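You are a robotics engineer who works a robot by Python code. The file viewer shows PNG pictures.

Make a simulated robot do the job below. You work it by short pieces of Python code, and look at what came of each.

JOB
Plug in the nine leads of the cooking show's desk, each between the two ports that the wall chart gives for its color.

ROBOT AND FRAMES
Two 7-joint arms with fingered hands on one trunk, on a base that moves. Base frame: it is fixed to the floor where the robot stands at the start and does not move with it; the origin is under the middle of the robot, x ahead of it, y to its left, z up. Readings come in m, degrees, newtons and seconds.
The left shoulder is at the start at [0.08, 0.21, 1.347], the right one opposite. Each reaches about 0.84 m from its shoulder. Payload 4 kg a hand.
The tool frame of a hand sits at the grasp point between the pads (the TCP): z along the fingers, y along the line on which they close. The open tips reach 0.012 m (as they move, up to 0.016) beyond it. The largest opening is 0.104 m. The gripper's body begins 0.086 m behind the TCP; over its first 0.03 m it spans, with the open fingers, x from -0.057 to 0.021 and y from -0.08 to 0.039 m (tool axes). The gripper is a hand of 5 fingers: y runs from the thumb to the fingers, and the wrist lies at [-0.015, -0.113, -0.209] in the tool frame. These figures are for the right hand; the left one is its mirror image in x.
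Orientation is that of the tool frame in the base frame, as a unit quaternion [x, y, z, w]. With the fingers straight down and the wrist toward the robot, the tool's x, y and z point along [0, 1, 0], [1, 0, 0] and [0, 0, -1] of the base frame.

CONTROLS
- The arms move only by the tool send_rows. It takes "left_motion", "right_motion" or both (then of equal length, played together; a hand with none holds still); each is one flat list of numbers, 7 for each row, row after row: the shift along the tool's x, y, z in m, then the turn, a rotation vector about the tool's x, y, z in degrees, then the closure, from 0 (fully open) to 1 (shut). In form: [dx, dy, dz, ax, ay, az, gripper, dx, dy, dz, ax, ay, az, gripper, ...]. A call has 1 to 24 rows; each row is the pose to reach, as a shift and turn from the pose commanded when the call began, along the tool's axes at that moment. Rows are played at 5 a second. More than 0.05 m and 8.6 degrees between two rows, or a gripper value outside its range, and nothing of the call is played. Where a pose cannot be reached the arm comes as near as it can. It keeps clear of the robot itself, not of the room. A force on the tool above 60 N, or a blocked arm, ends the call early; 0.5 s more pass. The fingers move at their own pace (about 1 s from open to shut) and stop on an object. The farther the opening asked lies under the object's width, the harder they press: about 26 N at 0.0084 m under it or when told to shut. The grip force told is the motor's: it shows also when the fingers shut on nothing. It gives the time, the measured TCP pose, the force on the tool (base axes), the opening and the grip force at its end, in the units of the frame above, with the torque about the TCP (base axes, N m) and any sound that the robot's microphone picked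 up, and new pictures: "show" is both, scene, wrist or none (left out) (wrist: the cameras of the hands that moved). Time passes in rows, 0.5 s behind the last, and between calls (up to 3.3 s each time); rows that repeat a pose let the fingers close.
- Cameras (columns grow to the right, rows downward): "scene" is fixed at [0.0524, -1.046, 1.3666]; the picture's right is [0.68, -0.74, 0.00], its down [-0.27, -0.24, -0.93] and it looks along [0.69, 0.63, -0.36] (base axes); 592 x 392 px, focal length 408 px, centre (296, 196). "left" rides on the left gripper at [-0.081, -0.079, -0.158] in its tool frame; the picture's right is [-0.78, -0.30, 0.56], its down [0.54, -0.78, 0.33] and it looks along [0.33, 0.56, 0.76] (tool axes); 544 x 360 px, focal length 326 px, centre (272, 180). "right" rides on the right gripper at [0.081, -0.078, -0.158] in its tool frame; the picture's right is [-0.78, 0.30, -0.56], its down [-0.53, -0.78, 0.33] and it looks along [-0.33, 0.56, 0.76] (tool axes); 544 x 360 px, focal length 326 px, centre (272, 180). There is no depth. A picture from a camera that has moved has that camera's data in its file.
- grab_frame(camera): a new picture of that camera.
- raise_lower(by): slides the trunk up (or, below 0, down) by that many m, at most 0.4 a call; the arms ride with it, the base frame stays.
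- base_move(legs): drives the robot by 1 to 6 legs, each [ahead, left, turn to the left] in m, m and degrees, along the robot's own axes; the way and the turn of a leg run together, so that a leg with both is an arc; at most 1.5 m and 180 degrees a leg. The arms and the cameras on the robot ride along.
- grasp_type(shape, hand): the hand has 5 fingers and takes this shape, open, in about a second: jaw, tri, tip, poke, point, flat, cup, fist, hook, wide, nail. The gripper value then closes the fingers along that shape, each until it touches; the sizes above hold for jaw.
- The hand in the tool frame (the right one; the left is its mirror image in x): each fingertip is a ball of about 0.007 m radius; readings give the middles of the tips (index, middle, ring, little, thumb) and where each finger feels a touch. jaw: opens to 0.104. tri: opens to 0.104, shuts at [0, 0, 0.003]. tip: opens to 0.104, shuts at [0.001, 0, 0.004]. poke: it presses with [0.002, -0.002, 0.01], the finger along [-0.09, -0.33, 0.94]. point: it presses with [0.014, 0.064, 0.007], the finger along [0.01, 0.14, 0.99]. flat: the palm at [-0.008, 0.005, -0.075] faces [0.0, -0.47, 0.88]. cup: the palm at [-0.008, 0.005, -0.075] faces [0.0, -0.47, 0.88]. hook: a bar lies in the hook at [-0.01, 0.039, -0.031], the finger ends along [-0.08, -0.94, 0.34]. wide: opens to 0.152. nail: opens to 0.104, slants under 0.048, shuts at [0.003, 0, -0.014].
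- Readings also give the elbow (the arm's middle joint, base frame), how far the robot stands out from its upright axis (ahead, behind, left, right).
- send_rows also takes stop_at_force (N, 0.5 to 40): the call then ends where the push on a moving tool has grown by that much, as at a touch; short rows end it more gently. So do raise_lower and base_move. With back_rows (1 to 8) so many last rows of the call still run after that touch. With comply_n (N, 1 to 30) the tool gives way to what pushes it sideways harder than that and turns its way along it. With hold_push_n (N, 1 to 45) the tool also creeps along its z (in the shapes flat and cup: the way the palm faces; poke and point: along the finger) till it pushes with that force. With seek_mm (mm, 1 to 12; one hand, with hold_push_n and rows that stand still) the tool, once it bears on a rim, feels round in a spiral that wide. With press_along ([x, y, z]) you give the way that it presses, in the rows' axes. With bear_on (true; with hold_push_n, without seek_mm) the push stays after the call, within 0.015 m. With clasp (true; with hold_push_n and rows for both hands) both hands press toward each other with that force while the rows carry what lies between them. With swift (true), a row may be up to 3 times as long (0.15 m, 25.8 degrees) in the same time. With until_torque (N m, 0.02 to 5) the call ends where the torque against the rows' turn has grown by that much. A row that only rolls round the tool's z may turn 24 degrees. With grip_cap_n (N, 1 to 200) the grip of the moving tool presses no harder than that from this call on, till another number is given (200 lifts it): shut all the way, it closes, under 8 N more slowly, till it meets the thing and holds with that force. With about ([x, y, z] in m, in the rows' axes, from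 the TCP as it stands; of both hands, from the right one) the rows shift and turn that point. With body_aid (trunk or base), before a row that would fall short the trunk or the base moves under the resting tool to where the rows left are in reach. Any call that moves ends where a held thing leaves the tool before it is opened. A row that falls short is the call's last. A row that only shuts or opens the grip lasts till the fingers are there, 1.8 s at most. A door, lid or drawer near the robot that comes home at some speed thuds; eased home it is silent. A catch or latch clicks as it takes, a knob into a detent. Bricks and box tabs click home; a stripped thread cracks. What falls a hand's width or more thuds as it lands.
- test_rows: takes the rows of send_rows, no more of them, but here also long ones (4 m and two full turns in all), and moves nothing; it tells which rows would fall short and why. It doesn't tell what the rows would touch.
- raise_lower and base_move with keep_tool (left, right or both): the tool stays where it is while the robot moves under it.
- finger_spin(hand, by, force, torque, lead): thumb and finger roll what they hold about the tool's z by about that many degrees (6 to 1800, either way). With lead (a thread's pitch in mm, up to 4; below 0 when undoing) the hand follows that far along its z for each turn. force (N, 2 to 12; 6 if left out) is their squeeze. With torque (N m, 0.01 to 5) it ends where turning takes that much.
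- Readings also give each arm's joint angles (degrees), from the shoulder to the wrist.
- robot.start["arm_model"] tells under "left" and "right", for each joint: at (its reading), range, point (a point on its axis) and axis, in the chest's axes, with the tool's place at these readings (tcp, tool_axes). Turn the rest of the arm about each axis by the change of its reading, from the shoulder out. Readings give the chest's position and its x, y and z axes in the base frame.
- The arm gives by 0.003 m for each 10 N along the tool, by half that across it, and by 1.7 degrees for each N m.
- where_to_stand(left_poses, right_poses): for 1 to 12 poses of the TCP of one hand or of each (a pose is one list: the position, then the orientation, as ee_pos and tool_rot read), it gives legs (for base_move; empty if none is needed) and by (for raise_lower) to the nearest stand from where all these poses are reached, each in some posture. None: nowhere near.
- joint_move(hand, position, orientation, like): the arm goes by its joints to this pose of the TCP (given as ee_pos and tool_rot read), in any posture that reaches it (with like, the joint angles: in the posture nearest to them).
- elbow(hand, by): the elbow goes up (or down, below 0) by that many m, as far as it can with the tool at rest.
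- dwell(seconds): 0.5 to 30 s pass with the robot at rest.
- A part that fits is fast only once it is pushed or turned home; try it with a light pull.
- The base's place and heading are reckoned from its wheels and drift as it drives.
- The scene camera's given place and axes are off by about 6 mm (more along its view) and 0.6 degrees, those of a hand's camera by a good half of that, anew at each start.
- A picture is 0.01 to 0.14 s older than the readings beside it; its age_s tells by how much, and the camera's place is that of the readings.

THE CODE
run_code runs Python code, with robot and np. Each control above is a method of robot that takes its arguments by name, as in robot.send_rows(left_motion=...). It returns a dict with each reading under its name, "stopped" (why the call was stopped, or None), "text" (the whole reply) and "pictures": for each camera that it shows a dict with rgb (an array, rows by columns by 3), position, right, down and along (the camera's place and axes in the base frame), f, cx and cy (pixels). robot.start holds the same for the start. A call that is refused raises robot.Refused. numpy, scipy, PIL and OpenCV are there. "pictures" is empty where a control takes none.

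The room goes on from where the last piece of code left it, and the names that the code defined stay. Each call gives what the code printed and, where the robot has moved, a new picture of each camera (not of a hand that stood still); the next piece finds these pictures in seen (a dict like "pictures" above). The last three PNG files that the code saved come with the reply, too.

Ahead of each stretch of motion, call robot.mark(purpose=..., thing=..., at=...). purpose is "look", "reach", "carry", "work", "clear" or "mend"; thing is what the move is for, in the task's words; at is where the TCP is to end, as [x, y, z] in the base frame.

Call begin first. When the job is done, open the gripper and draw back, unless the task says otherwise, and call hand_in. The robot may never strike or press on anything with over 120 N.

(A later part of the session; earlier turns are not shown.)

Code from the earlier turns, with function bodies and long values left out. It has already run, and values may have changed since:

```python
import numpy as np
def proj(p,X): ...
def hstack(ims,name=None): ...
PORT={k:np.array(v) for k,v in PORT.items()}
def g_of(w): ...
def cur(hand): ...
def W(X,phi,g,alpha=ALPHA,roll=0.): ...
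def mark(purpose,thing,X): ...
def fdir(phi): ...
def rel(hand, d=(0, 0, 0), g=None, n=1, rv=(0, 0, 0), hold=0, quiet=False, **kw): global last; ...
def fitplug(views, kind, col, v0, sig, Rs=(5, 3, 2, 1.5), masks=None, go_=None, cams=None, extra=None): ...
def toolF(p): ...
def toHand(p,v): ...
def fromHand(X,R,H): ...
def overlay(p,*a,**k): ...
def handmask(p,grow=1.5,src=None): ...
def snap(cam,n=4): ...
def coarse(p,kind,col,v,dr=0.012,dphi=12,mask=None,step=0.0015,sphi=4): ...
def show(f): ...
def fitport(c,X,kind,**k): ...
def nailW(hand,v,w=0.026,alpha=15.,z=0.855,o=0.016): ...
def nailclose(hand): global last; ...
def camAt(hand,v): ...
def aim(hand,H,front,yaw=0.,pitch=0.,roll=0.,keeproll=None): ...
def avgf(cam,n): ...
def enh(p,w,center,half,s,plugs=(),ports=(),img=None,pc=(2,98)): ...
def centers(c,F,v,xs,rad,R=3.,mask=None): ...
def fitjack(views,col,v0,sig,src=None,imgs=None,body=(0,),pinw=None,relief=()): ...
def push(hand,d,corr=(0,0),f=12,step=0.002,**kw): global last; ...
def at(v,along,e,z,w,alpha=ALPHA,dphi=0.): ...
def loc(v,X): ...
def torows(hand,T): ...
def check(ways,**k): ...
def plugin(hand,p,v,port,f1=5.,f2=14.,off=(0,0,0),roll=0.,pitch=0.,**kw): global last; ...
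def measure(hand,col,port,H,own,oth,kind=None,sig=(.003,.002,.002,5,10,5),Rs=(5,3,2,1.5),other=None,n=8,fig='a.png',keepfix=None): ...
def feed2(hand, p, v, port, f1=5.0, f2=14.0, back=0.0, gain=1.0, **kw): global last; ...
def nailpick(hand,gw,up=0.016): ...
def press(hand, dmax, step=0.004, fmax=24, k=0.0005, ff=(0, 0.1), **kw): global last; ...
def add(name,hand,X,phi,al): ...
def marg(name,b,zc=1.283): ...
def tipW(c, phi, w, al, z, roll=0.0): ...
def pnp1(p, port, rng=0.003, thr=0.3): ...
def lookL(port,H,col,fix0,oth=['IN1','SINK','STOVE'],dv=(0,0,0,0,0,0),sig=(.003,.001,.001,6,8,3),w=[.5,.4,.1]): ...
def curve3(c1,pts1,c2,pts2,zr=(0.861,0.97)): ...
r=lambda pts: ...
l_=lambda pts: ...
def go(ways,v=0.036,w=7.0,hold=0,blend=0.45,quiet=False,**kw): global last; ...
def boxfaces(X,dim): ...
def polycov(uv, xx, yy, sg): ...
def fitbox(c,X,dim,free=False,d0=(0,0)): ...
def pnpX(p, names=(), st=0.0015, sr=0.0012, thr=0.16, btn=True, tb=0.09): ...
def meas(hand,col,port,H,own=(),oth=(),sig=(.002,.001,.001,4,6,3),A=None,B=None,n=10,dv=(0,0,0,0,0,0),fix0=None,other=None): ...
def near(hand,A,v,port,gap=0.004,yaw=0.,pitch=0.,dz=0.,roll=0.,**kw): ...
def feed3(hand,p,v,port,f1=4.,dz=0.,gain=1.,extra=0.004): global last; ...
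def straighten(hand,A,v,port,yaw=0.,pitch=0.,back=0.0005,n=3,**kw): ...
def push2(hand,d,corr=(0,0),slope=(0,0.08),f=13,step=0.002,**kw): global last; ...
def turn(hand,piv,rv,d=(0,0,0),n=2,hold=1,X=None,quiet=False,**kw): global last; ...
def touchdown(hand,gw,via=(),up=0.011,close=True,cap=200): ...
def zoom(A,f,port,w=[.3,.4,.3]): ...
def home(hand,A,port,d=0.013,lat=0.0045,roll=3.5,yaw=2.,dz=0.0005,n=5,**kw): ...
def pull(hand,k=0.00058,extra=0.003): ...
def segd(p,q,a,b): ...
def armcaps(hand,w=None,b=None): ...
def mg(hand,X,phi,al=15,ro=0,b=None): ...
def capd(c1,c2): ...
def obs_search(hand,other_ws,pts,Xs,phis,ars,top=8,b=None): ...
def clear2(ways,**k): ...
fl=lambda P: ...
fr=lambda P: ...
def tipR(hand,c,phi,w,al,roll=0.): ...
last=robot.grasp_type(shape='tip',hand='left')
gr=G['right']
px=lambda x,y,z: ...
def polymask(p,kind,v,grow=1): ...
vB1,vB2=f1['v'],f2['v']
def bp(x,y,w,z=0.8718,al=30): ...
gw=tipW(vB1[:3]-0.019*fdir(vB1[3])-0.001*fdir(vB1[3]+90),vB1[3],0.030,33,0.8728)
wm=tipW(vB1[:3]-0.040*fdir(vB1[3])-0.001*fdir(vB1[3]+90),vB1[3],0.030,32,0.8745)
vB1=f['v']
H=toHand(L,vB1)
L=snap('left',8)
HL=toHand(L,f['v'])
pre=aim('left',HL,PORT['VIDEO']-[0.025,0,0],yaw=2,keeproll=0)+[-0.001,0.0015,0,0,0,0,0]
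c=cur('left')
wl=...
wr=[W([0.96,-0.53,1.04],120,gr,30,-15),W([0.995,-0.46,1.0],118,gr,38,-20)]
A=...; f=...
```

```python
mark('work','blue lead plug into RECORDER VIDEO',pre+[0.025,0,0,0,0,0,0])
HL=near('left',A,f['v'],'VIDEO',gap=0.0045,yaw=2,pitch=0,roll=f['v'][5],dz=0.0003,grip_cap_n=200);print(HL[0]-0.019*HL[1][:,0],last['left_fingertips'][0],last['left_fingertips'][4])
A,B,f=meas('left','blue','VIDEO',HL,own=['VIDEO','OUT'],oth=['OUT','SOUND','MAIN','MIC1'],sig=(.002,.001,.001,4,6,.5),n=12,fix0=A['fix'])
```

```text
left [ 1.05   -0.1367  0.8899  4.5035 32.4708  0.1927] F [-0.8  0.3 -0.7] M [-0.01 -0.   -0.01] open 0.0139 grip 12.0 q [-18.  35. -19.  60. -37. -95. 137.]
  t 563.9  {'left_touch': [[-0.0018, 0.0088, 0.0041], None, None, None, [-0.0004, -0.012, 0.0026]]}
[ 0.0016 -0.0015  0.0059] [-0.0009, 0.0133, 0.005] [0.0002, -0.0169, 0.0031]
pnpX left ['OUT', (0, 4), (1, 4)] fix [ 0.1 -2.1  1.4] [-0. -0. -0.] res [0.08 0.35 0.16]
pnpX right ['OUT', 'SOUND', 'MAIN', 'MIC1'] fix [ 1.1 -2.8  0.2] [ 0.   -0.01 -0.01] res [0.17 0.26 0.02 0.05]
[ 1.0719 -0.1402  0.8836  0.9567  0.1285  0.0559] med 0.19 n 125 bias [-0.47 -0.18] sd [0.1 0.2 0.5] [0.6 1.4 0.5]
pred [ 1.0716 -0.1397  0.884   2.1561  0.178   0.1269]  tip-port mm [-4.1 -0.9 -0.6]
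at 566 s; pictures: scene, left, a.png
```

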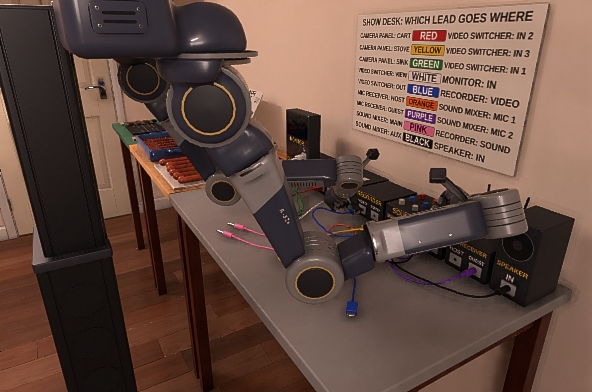

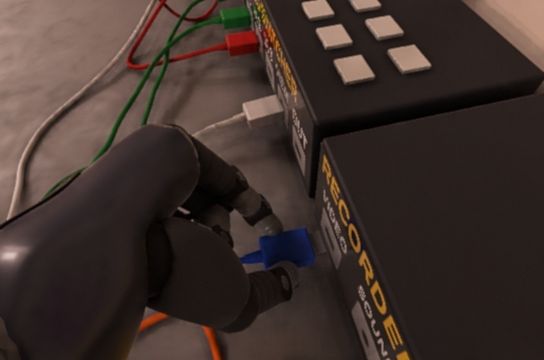

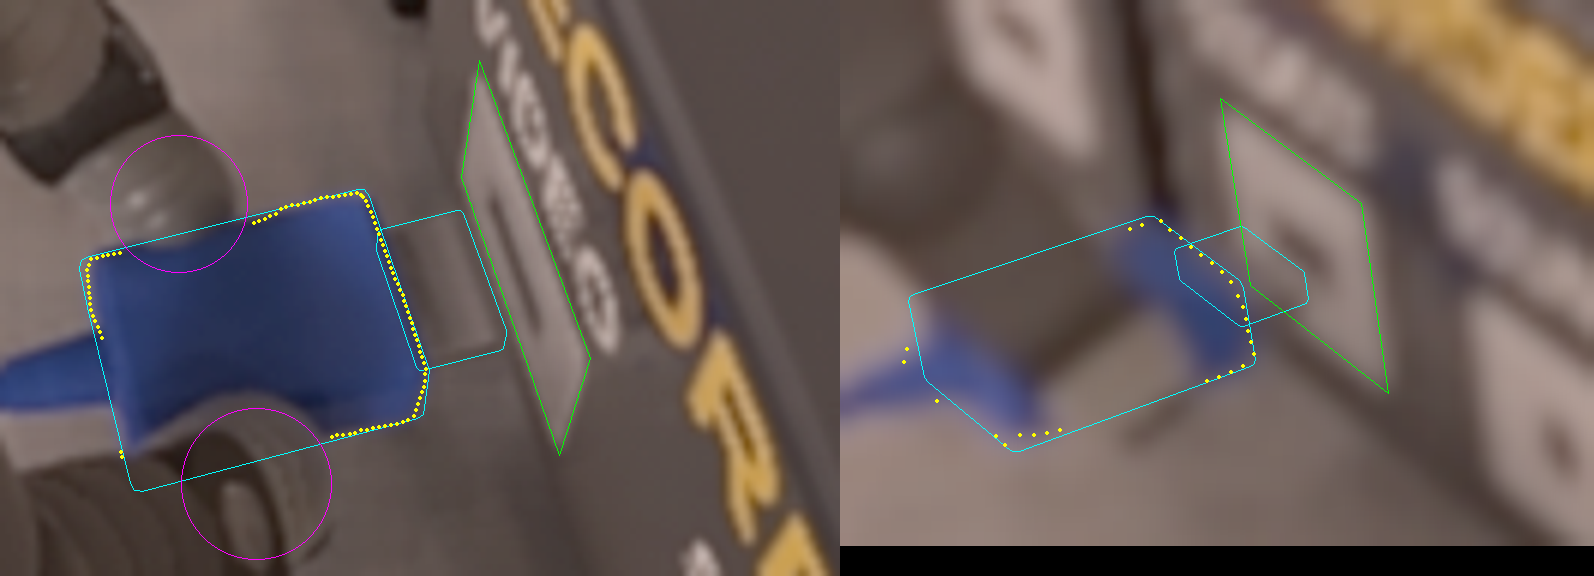

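```python
v=f['v'].copy();v[1]-=0.0002
HL=feed3('left',A,v,'VIDEO',f1=4,dz=0.0003,gain=0.8)
print(last.get('heard'))
A,B,f=meas('left','blue','VIDEO',HL,own=[],oth=['OUT','SOUND','MAIN','MIC1'],sig=(.002,.001,.001,4,6,1),n=8,fix0=A['fix'])
```

```text
left [ 1.0555 -0.1345  0.8913  4.5035 32.4708  0.1927] F [ 0.3 -0.6 -0.2] M [-0.02 -0.01  0.  ] open 0.0107 grip 21.3 q [-18.  36. -19.  58. -37. -94. 137.]
  t 571.1 stopped in row 6 (left hand): the force on the tool changed by as much as was asked; the commanded pose now lies on the row's line, as far along as the tool got {'left_touch': [[-0.0024, 0.0089, 0.0037], None, None, None, [0.0051, -0.0114, 0.0026]]}
None
pnpX left [(0, 4), (1, 4)] fix [ 0.7 -0.6 -0.3] [-0.   -0.   -0.01] res [0.04 0.03]
pnpX right ['OUT', 'SOUND', 'MAIN', 'MIC1'] fix [ 0.9 -3.2  0.4] [-0.01 -0.01  0.02] res [0.37 0.21 0.06 0.05]
[ 1.0727 -0.137   0.8796 -3.2631 -7.682   0.2441] med 0.2 n 102 bias [-0.8  -0.06] sd [0.1 0.2 0.5] [0.7 1.6 1. ]
pred [ 1.0781 -0.137   0.8824  0.9756  0.0443  0.0186]  tip-port mm [-3.3  1.7 -5.8]
at 572 s; pictures: scene, left, a.png
```

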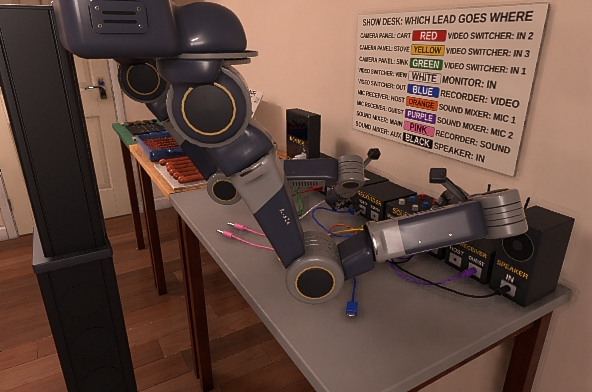

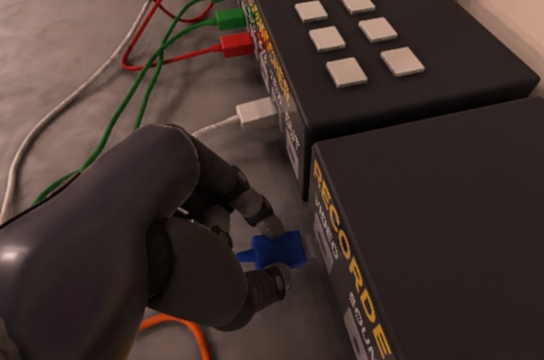

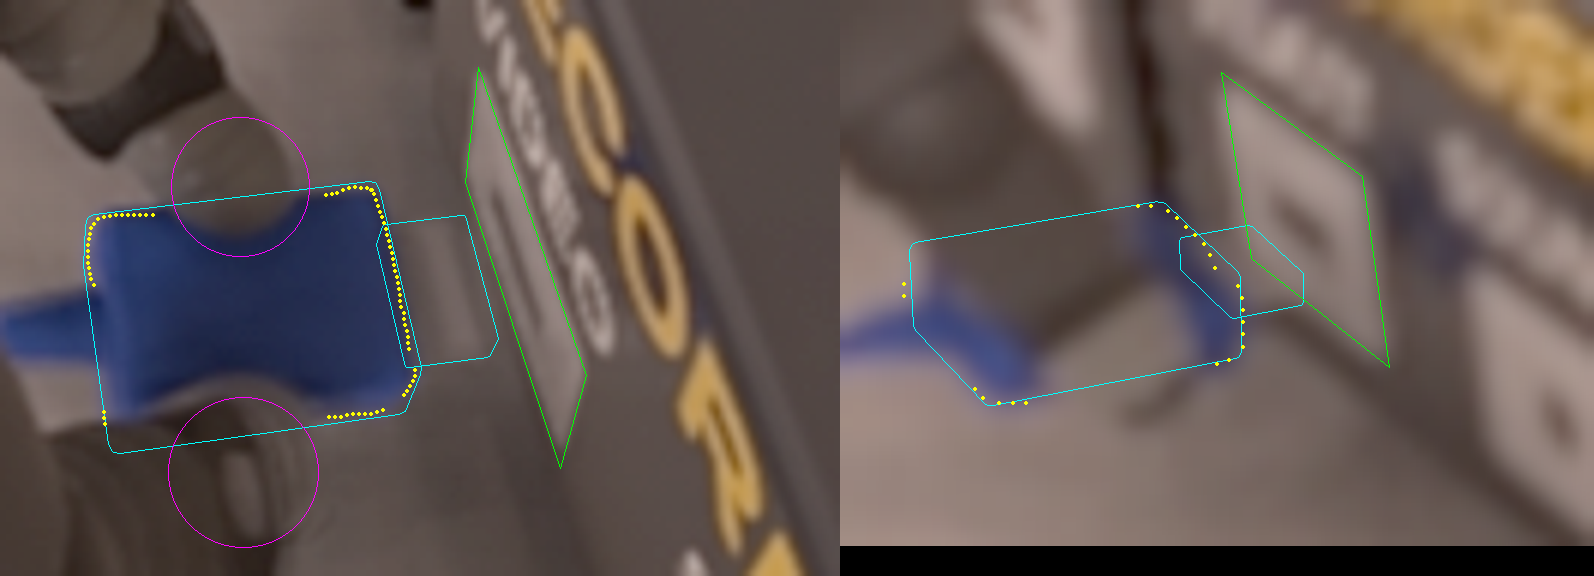

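```python
c=cur('left');gs=W([1.036,-0.136,0.8745],4,1,33,0)
mark('mend','blue lead plug, slipped in the pinch',gs)
go({'left':[c+[-0.008,0,-0.003,0,0,0,0],gs]},v=0.01,grip_cap_n=8,stop_at_force=3)
A=snap('left',8);B=snap('right',8);pnpX(B,['OUT','SOUND','MAIN','MIC1'],thr=0.2,btn=False)
v0=fromHand(*toolF(A),toHand(A,f['v'])*1 if False else HL)
hstack([overlay(A,[],center=gs[:3],half=(70,48),s=6,gamma=0.6),overlay(B,[],center=gs[:3],half=(35,26),s=11,gamma=0.55)],'a.png')
```

```text
left [ 1.0363 -0.1376  0.873   3.6049 33.1047  0.0527] F [0.3 0.1 2.1] M [ 0.04 -0.03 -0.01] open 0.0077 grip 4.2 q [-18.  32. -19.  61. -38. -93. 138.]
  t 573.8 stopped in row 5 (left hand): the force on the tool changed by as much as was asked; the commanded pose now lies on the row's line, as far along as the tool got {'left_touch': [[0.0004, 0.0088, 0.0053], None, None, None, [0.0012, -0.0125, 0.0042]]}
pnpX right ['OUT', 'SOUND', 'MAIN', 'MIC1'] fix [ 1.3 -2.8  0.1] [-0.02 -0.01  0.01] res [0.14 0.08 0.09 0.05]
at 575 s; pictures: scene, left, a.png
```

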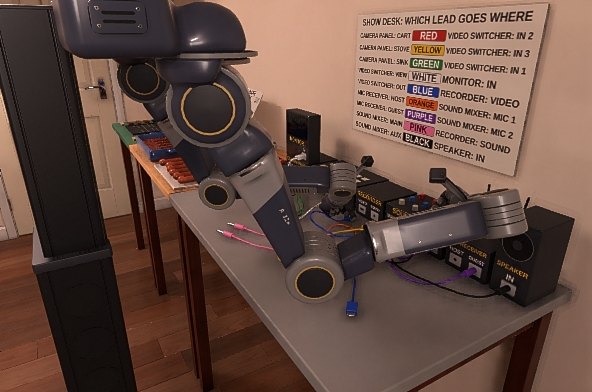

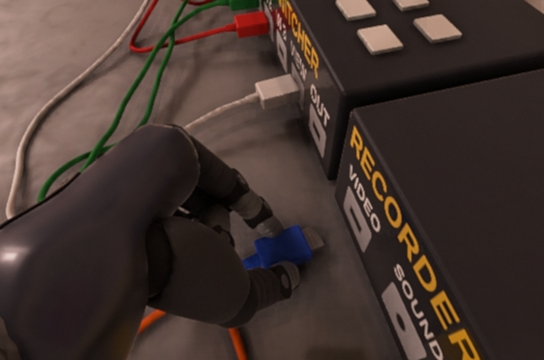

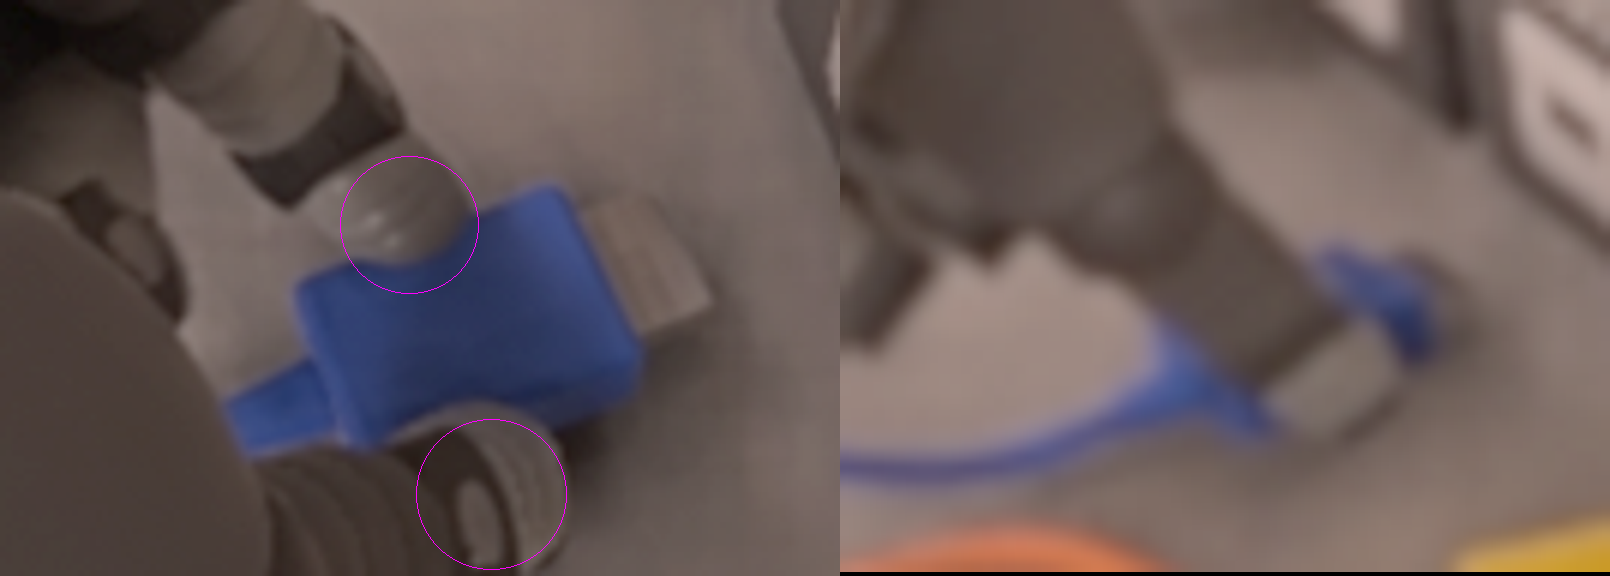

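```python
rel('left',(0,0,0.001),g=g_of(0.032),hold=1,grip_cap_n=22)
A=snap('left',10);B=snap('right',10);pnpX(B,['OUT','SOUND','MAIN','MIC1'],thr=0.2,btn=False);pnpX(A,['OUT','VIDEO'],thr=0.2)
v0=np.array([1.054,-0.135,0.8672,10,0,0]);v0=coarse(A,'h','blue',v0,dr=0.009,dphi=16,mask=handmask(A));print(v0)
```

```text
left [ 1.0368 -0.1375  0.8746  3.6049 33.1047  0.0527] F [ 0.3 -0.3  0.5] M [ 0.03 -0.    0.  ] open 0.0312 grip 0.1 q [-18.  32. -19.  61. -38. -93. 138.]
  t 580.6  
pnpX right ['OUT', 'SOUND', 'MAIN', 'MIC1'] fix [ 1.2 -2.8  0.1] [-0.03 -0.01  0.01] res [0.12 0.03 0.07 0.07]
pnpX left ['OUT', 'VIDEO'] fix [ 0.2 -1.2  0.5] [-0.01 -0.    0.03] res [0.24 0.17]
[ 1.0601 -0.1452  0.8672 -6.      0.      0.    ]
at 581 s; pictures: scene, left
```

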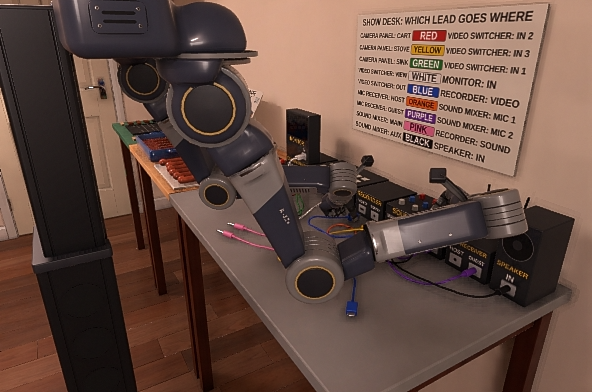

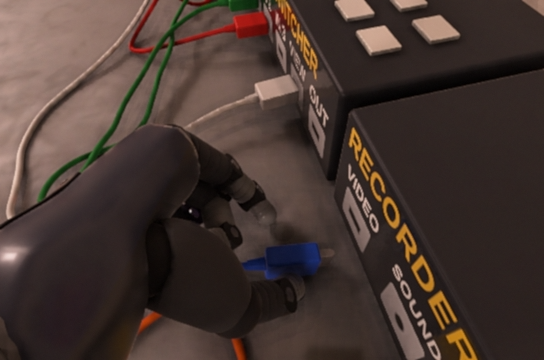

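```python
best=[]
for ro in (35,50,65,80,-60):
    v0=np.array([1.060,-0.146,0.871,-8,0,ro])
    f=fitplug([A,B],'h','blue',v0,[.003,.003,.003,6,6,12],masks=[handmask(A),handmask(B,0.8,A)]);show(f);best.append(f)
f=min(best,key=lambda f:f['med']/f['n'])
hstack([overlay(A,[('h',f['v'])],center=f['v'][:3],half=(70,48),s=6,gamma=0.6,pts=f['pts'][0]),overlay(B,[('h',f['v'])],center=f['v'][:3],half=(35,26),s=11,gamma=0.55)],'a.png')
hstack([overlay(A,[],center=f['v'][:3],half=(70,48),s=6,gamma=0.5,tips=False),overlay(B,[],center=[0.98,-0.15,0.87],half=(80,55),s=6,gamma=0.55)],'b.png')
```

```text
[ 1.0604 -0.1471  0.8683 -7.4736 -3.6083 43.2882] med 0.34 n 75 bias [-0.01  0.01] sd [0.3 0.5 1. ] [1.5 3.9 8.6]
[ 1.0594 -0.1479  0.8695 -7.3764 -4.3278 65.0152] med 0.22 n 80 bias [0.13 0.41] sd [0.2 0.6 0.9] [0.8 1.7 3.9]
[ 1.0594 -0.1483  0.8687 -7.3328 -4.5536 72.273 ] med 0.21 n 83 bias [0.08 0.21] sd [0.2 0.5 0.8] [0.8 1.5 4. ]
[ 1.0597 -0.15    0.8695 -7.1464 -1.713  88.5568] med 0.2 n 123 bias [-0.03  0.1 ] sd [0.2 0.3 0.8] [0.7 1.1 1.2]
[  1.0601  -0.1476   0.8684  -7.5578  -2.9224 -75.4029] med 0.19 n 107 bias [0.04 0.27] sd [0.3 1.1 0.8] [0.8 1.4 6. ]
at 581 s; pictures: a.png, b.png
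```

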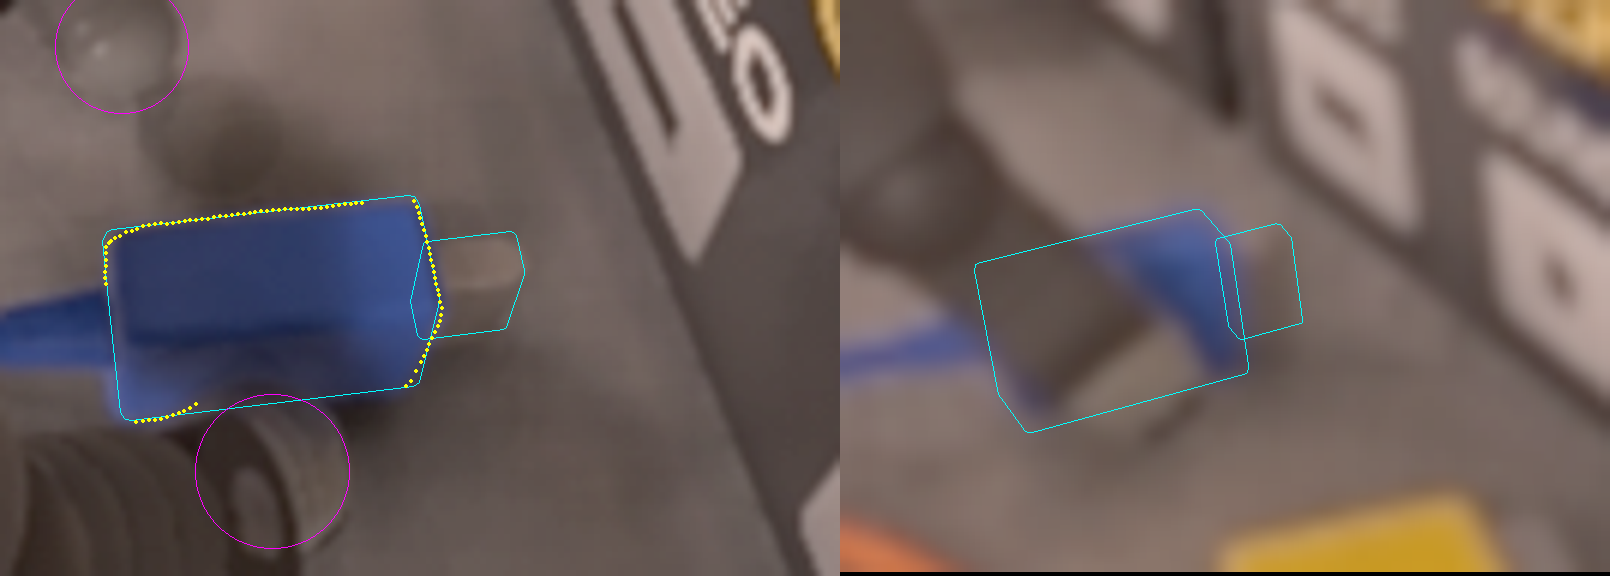

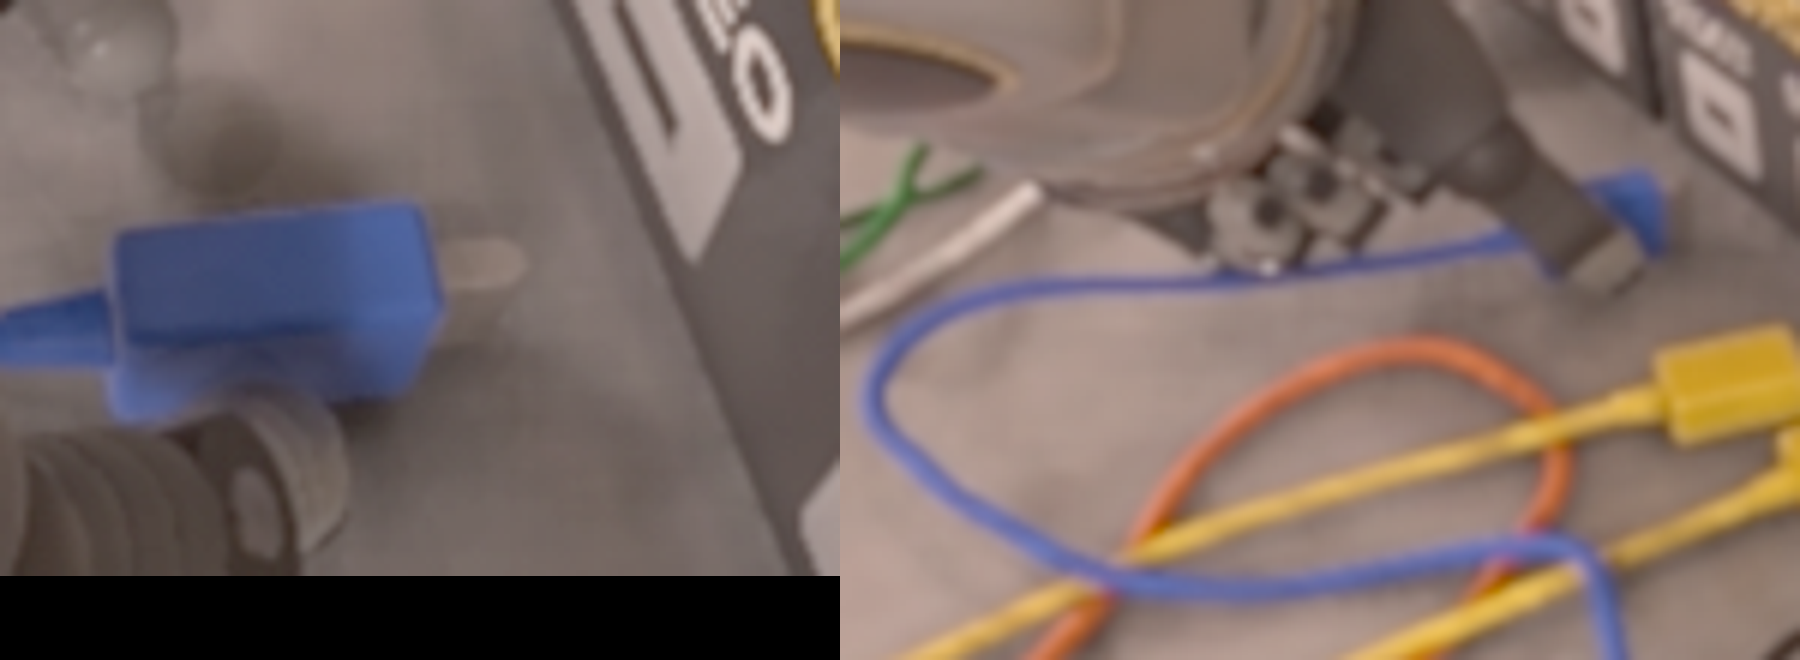

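```python
rel('left',(0.002,-0.023,0.0005),g=g_of(0.041),n=4,hold=1)
A=snap('left',10);B=snap('right',10);pnpX(B,['OUT','SOUND','MAIN','MIC1'],thr=0.2,btn=False);pnpX(A,['OUT','VIDEO'],thr=0.2)
hstack([overlay(A,[],center=f['v'][:3],half=(80,60),s=5,gamma=0.5),overlay(B,[],center=[1.0,-0.16,0.87],half=(70,50),s=6,gamma=0.55)],'b.png')
```

```text
left [ 1.0383 -0.1604  0.8765  3.6049 33.1047  0.0527] F [-0.6 -0.4  0.3] M [-0.03 -0.01  0.04] open 0.0382 grip 0.2 q [-22.  34. -19.  58. -37. -94. 141.]
  t 581.8  
pnpX right ['OUT', 'SOUND', 'MAIN', 'MIC1'] fix [ 1.2 -2.8 -0. ] [-0.01 -0.01  0.01] res [0.16 0.16 0.09 0.08]
pnpX left ['OUT', 'VIDEO'] fix [ 0.6 -2.1  1.5] [-0.   -0.01  0.02] res [0.18 0.15]
at 582 s; pictures: scene, left, b.png
```

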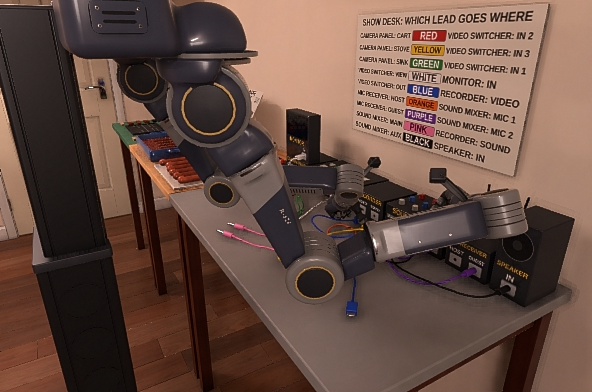

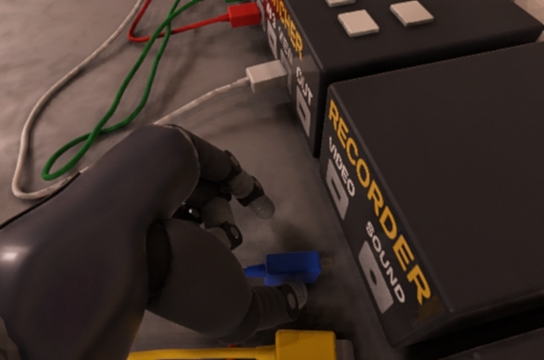

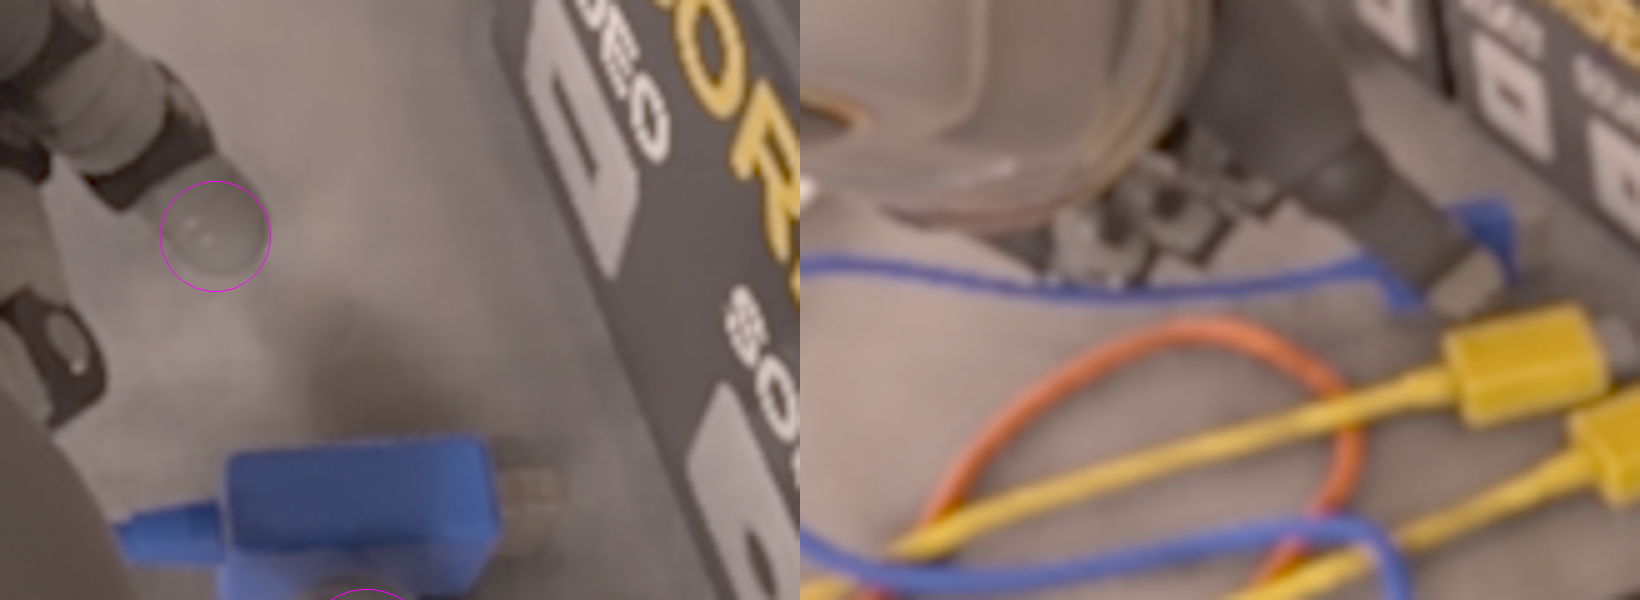

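```python
c=cur('left');w=tipR('left',[1.040,-0.162,0.8805],-4,0.041,18,0)
go({'left':[w]},v=0.008,w=6)
A=snap('left',10);B=snap('right',10);pnpX(B,['OUT','SOUND','MAIN','MIC1'],thr=0.2,btn=False)
v0=np.array([1.060,-0.175,0.8705,-12,0,90]);f=fitplug([A,B],'h','blue',v0,[.004,.004,.002,8,4,8],masks=[handmask(A),handmask(B,0.8,A)]);show(f)
hstack([overlay(A,[('h',f['v'])],center=f['v'][:3],half=(80,60),s=5,gamma=0.5),overlay(B,[('h',f['v'])],center=[0.98,-0.16,0.87],half=(85,50),s=6,gamma=0.55)],'b.png')
```

```text
left [ 1.0389 -0.1617  0.8842 -4.0475 18.1012 -0.31  ] F [-0.7 -0.   0.1] M [0.02 0.03 0.03] open 0.0382 grip 0.1 q [-20.  40. -17.  56. -30. -98. 122.]
  t 583.3  
pnpX right ['SOUND', 'MAIN', 'MIC1'] fix [ 1.8 -1.9 -0.6] [-0.04 -0.01 -0.01] res [0.27 0.17 0.09]
[  1.0572  -0.1783   0.8685 -14.83    -8.6385  97.0214] med 0.49 n 101 bias [0.12 0.31] sd [0.2 0.5 1.4] [1.  1.2 1.2]
at 583 s; pictures: scene, left, b.png
```

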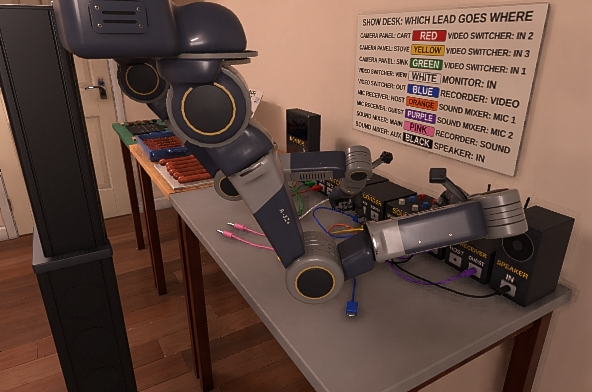

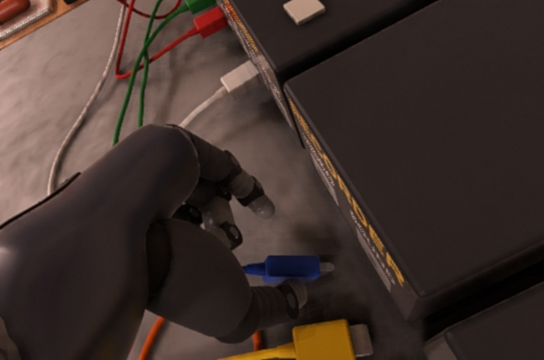

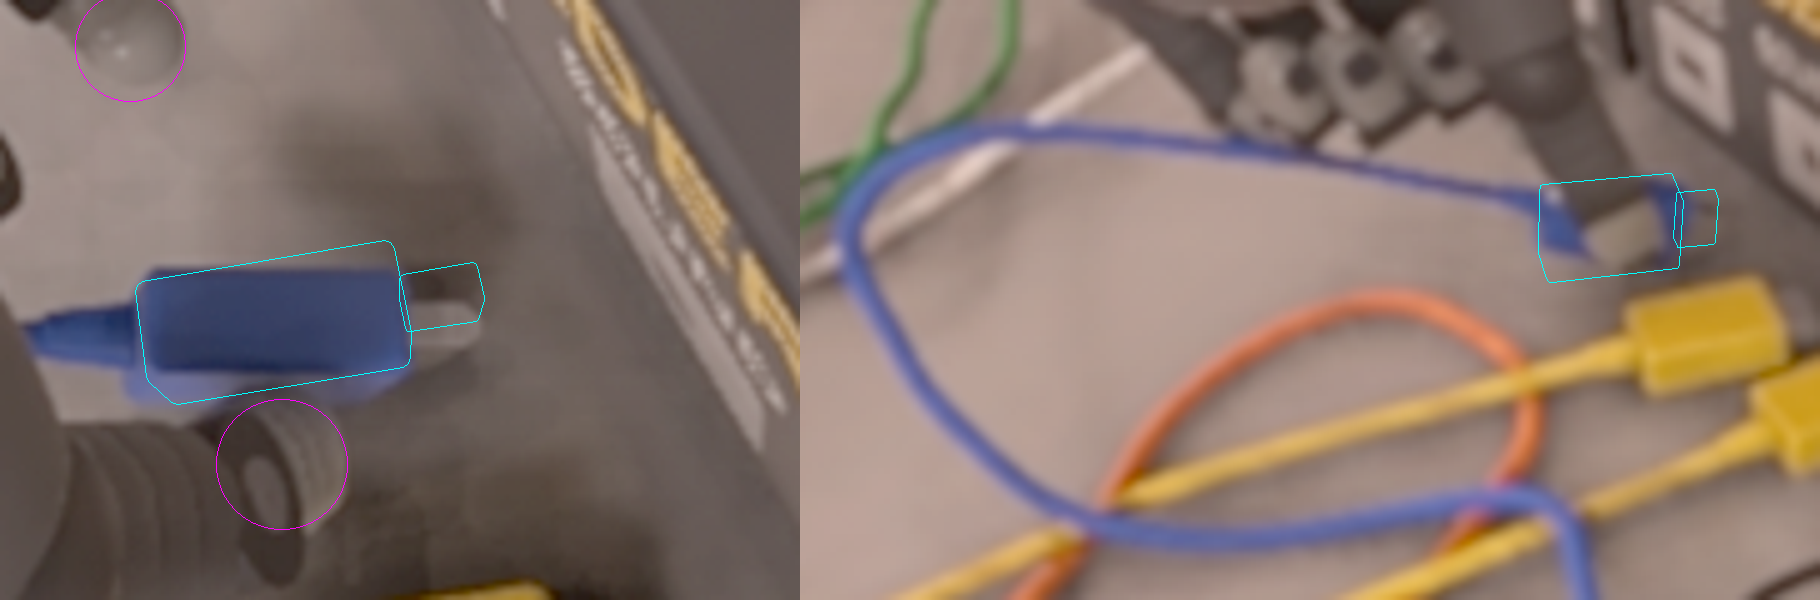

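```python
w1=tipR('left',[1.037,-0.150,0.8735],0,0.041,18,0);w2=tipR('left',[1.034,-0.095,0.8735],5,0.041,18,0)
go({'left':[w1,w2]},v=0.012,stop_at_force=3)
A=snap('left',6);im1=overlay(A,[],center=[1.045,-0.115,0.87],half=(80,60),s=5,gamma=0.5)
go({'left':[tipR('left',[1.034,-0.112,0.882],5,0.07,18,0)]},v=0.02,hold=1)
A=snap('left',10);B=snap('right',10);pnpX(B,['OUT','SOUND','MAIN','MIC1'],thr=0.2,btn=False)
hstack([im1,overlay(A,[],center=[1.045,-0.125,0.87],half=(90,75),s=4,gamma=0.5)],'a.png');overlay(B,[],center=[0.98,-0.14,0.87],half=(95,60),s=7,gamma=0.55).save('b.png')
```

```text
left [ 1.0331 -0.0947  0.8762  5.3878 18.2838 -0.03  ] F [ 0.1 -0.8  0.5] M [-0.05 -0.05 -0.02] open 0.0382 grip 0.0 q [-14.  37. -15.  59. -32. -99. 123.]
  t 586.8  
left [ 1.0332 -0.1113  0.8851  4.7092 18.0471  0.0533] F [-0.3 -0.4  0.1] M [ 0.02  0.02 -0.03] open 0.0725 grip 0.1 q [ -16.   38.  -15.   58.  -32. -101.  123.]
  t 588.5  
pnpX right ['OUT', 'SOUND', 'MAIN', 'MIC1'] fix [ 1.3 -2.7 -0. ] [-0.01 -0.01  0.01] res [0.12 0.07 0.07 0.06]
at 588 s; pictures: scene, left, a.png, b.png
```

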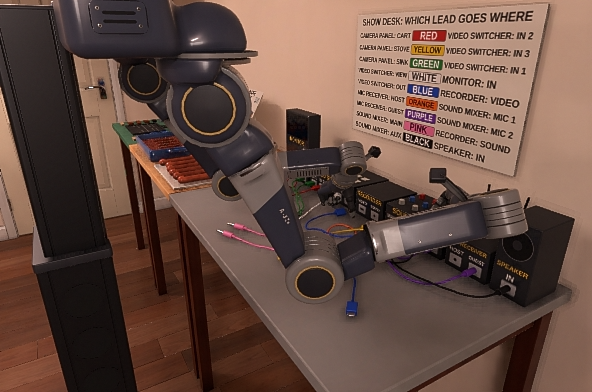

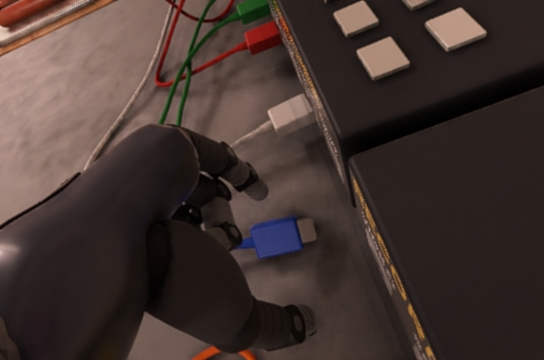

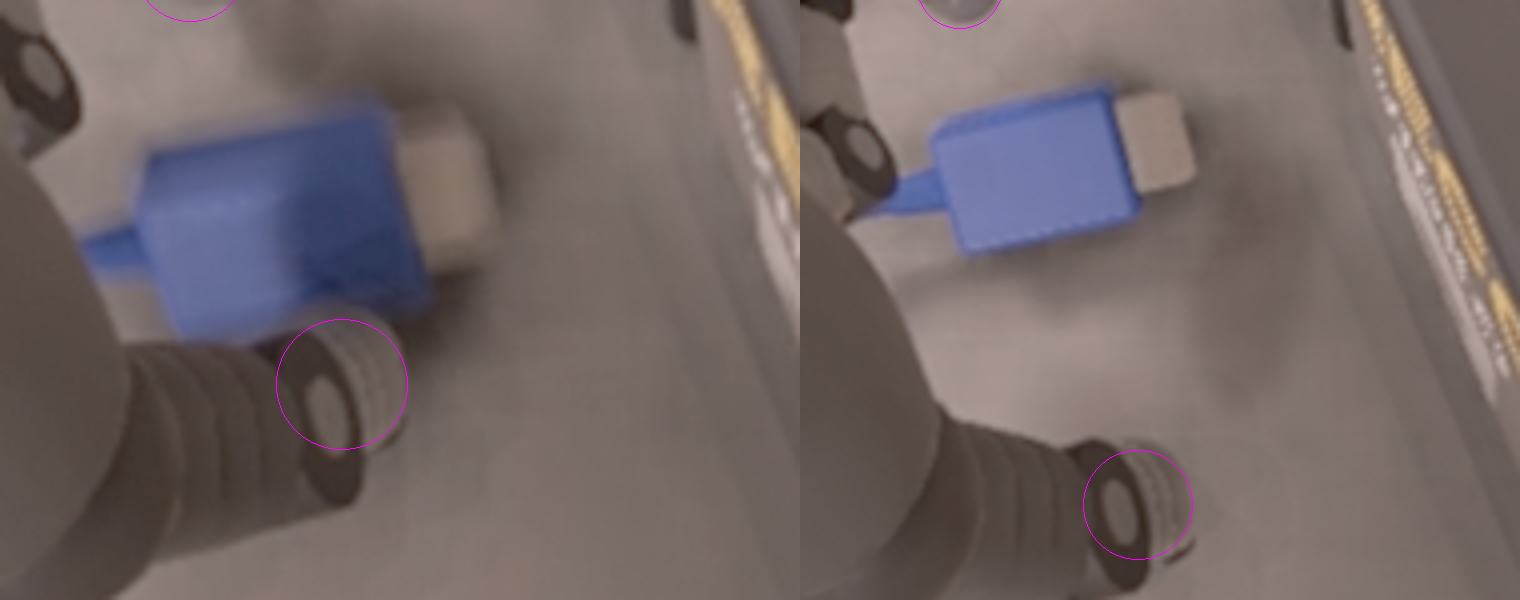

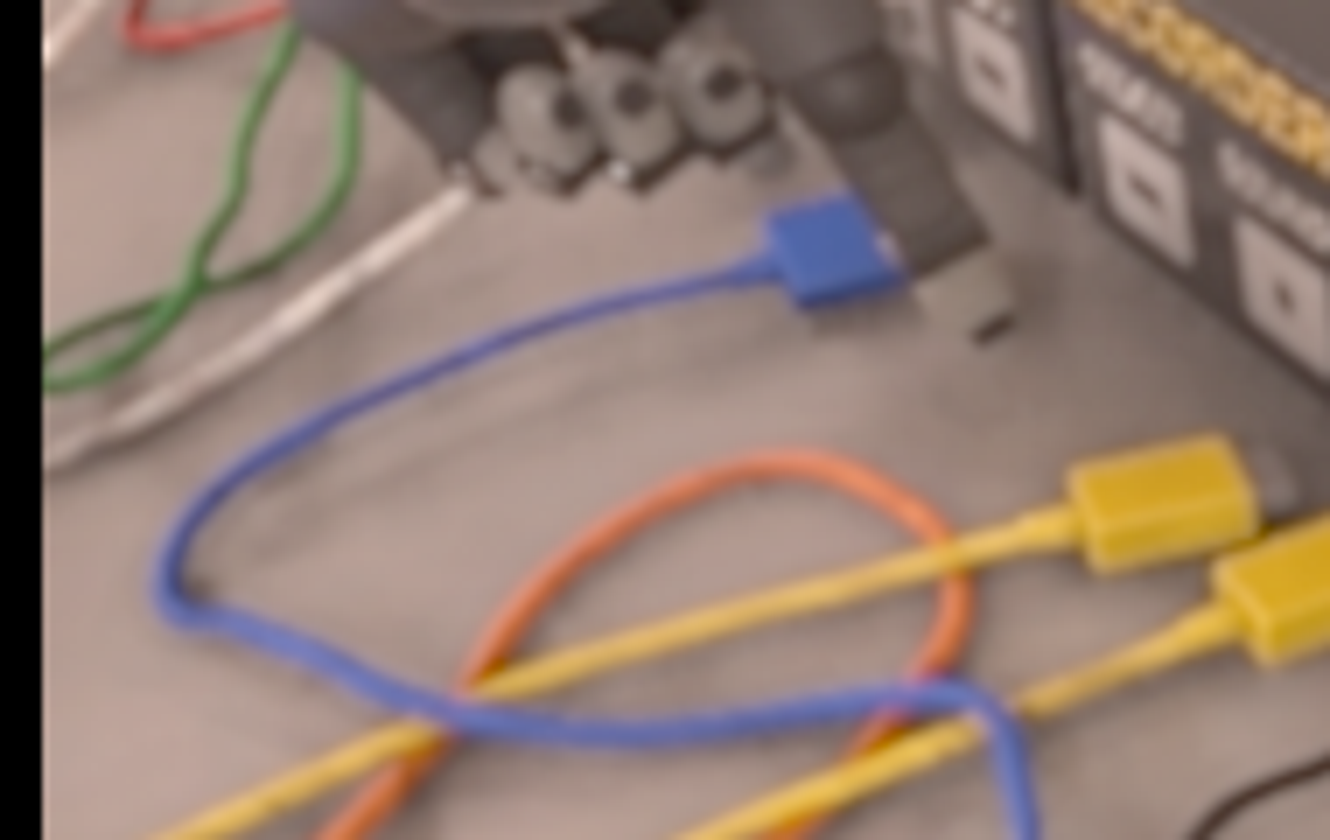

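```python
import inspect
A=snap('left',10);B=snap('right',10)
print(cur('left'),cur('right'),last['left_fingertips'])
from PIL import Image
Image.fromarray(np.clip(A['rgb'],0,255).astype(np.uint8)).resize((1088,720),Image.LANCZOS).save('a.png')
Image.fromarray(np.clip(B['rgb'],0,255).astype(np.uint8)).resize((1088,720),Image.LANCZOS).save('b.png')
S=snap('scene',6);Image.fromarray(np.clip(S['rgb'],0,255).astype(np.uint8)).resize((1184,784),Image.LANCZOS).save('c.png')
```

```text
[ 1.0332 -0.1113  0.8851  4.7092 18.0471  0.0533  0.3269] [  0.9938  -0.4591   0.9985 117.9902  38.0223 -19.9426   0.7788] [[0.0002, 0.0423, 0.0036], [0.0085, -0.0037, -0.0468], [0.0254, -0.0071, -0.0554], [0.0365, -0.0081, -0.0621], [0.0, -0.042, 0.0026]]
at 588 s; pictures: a.png, b.png, c.png
```

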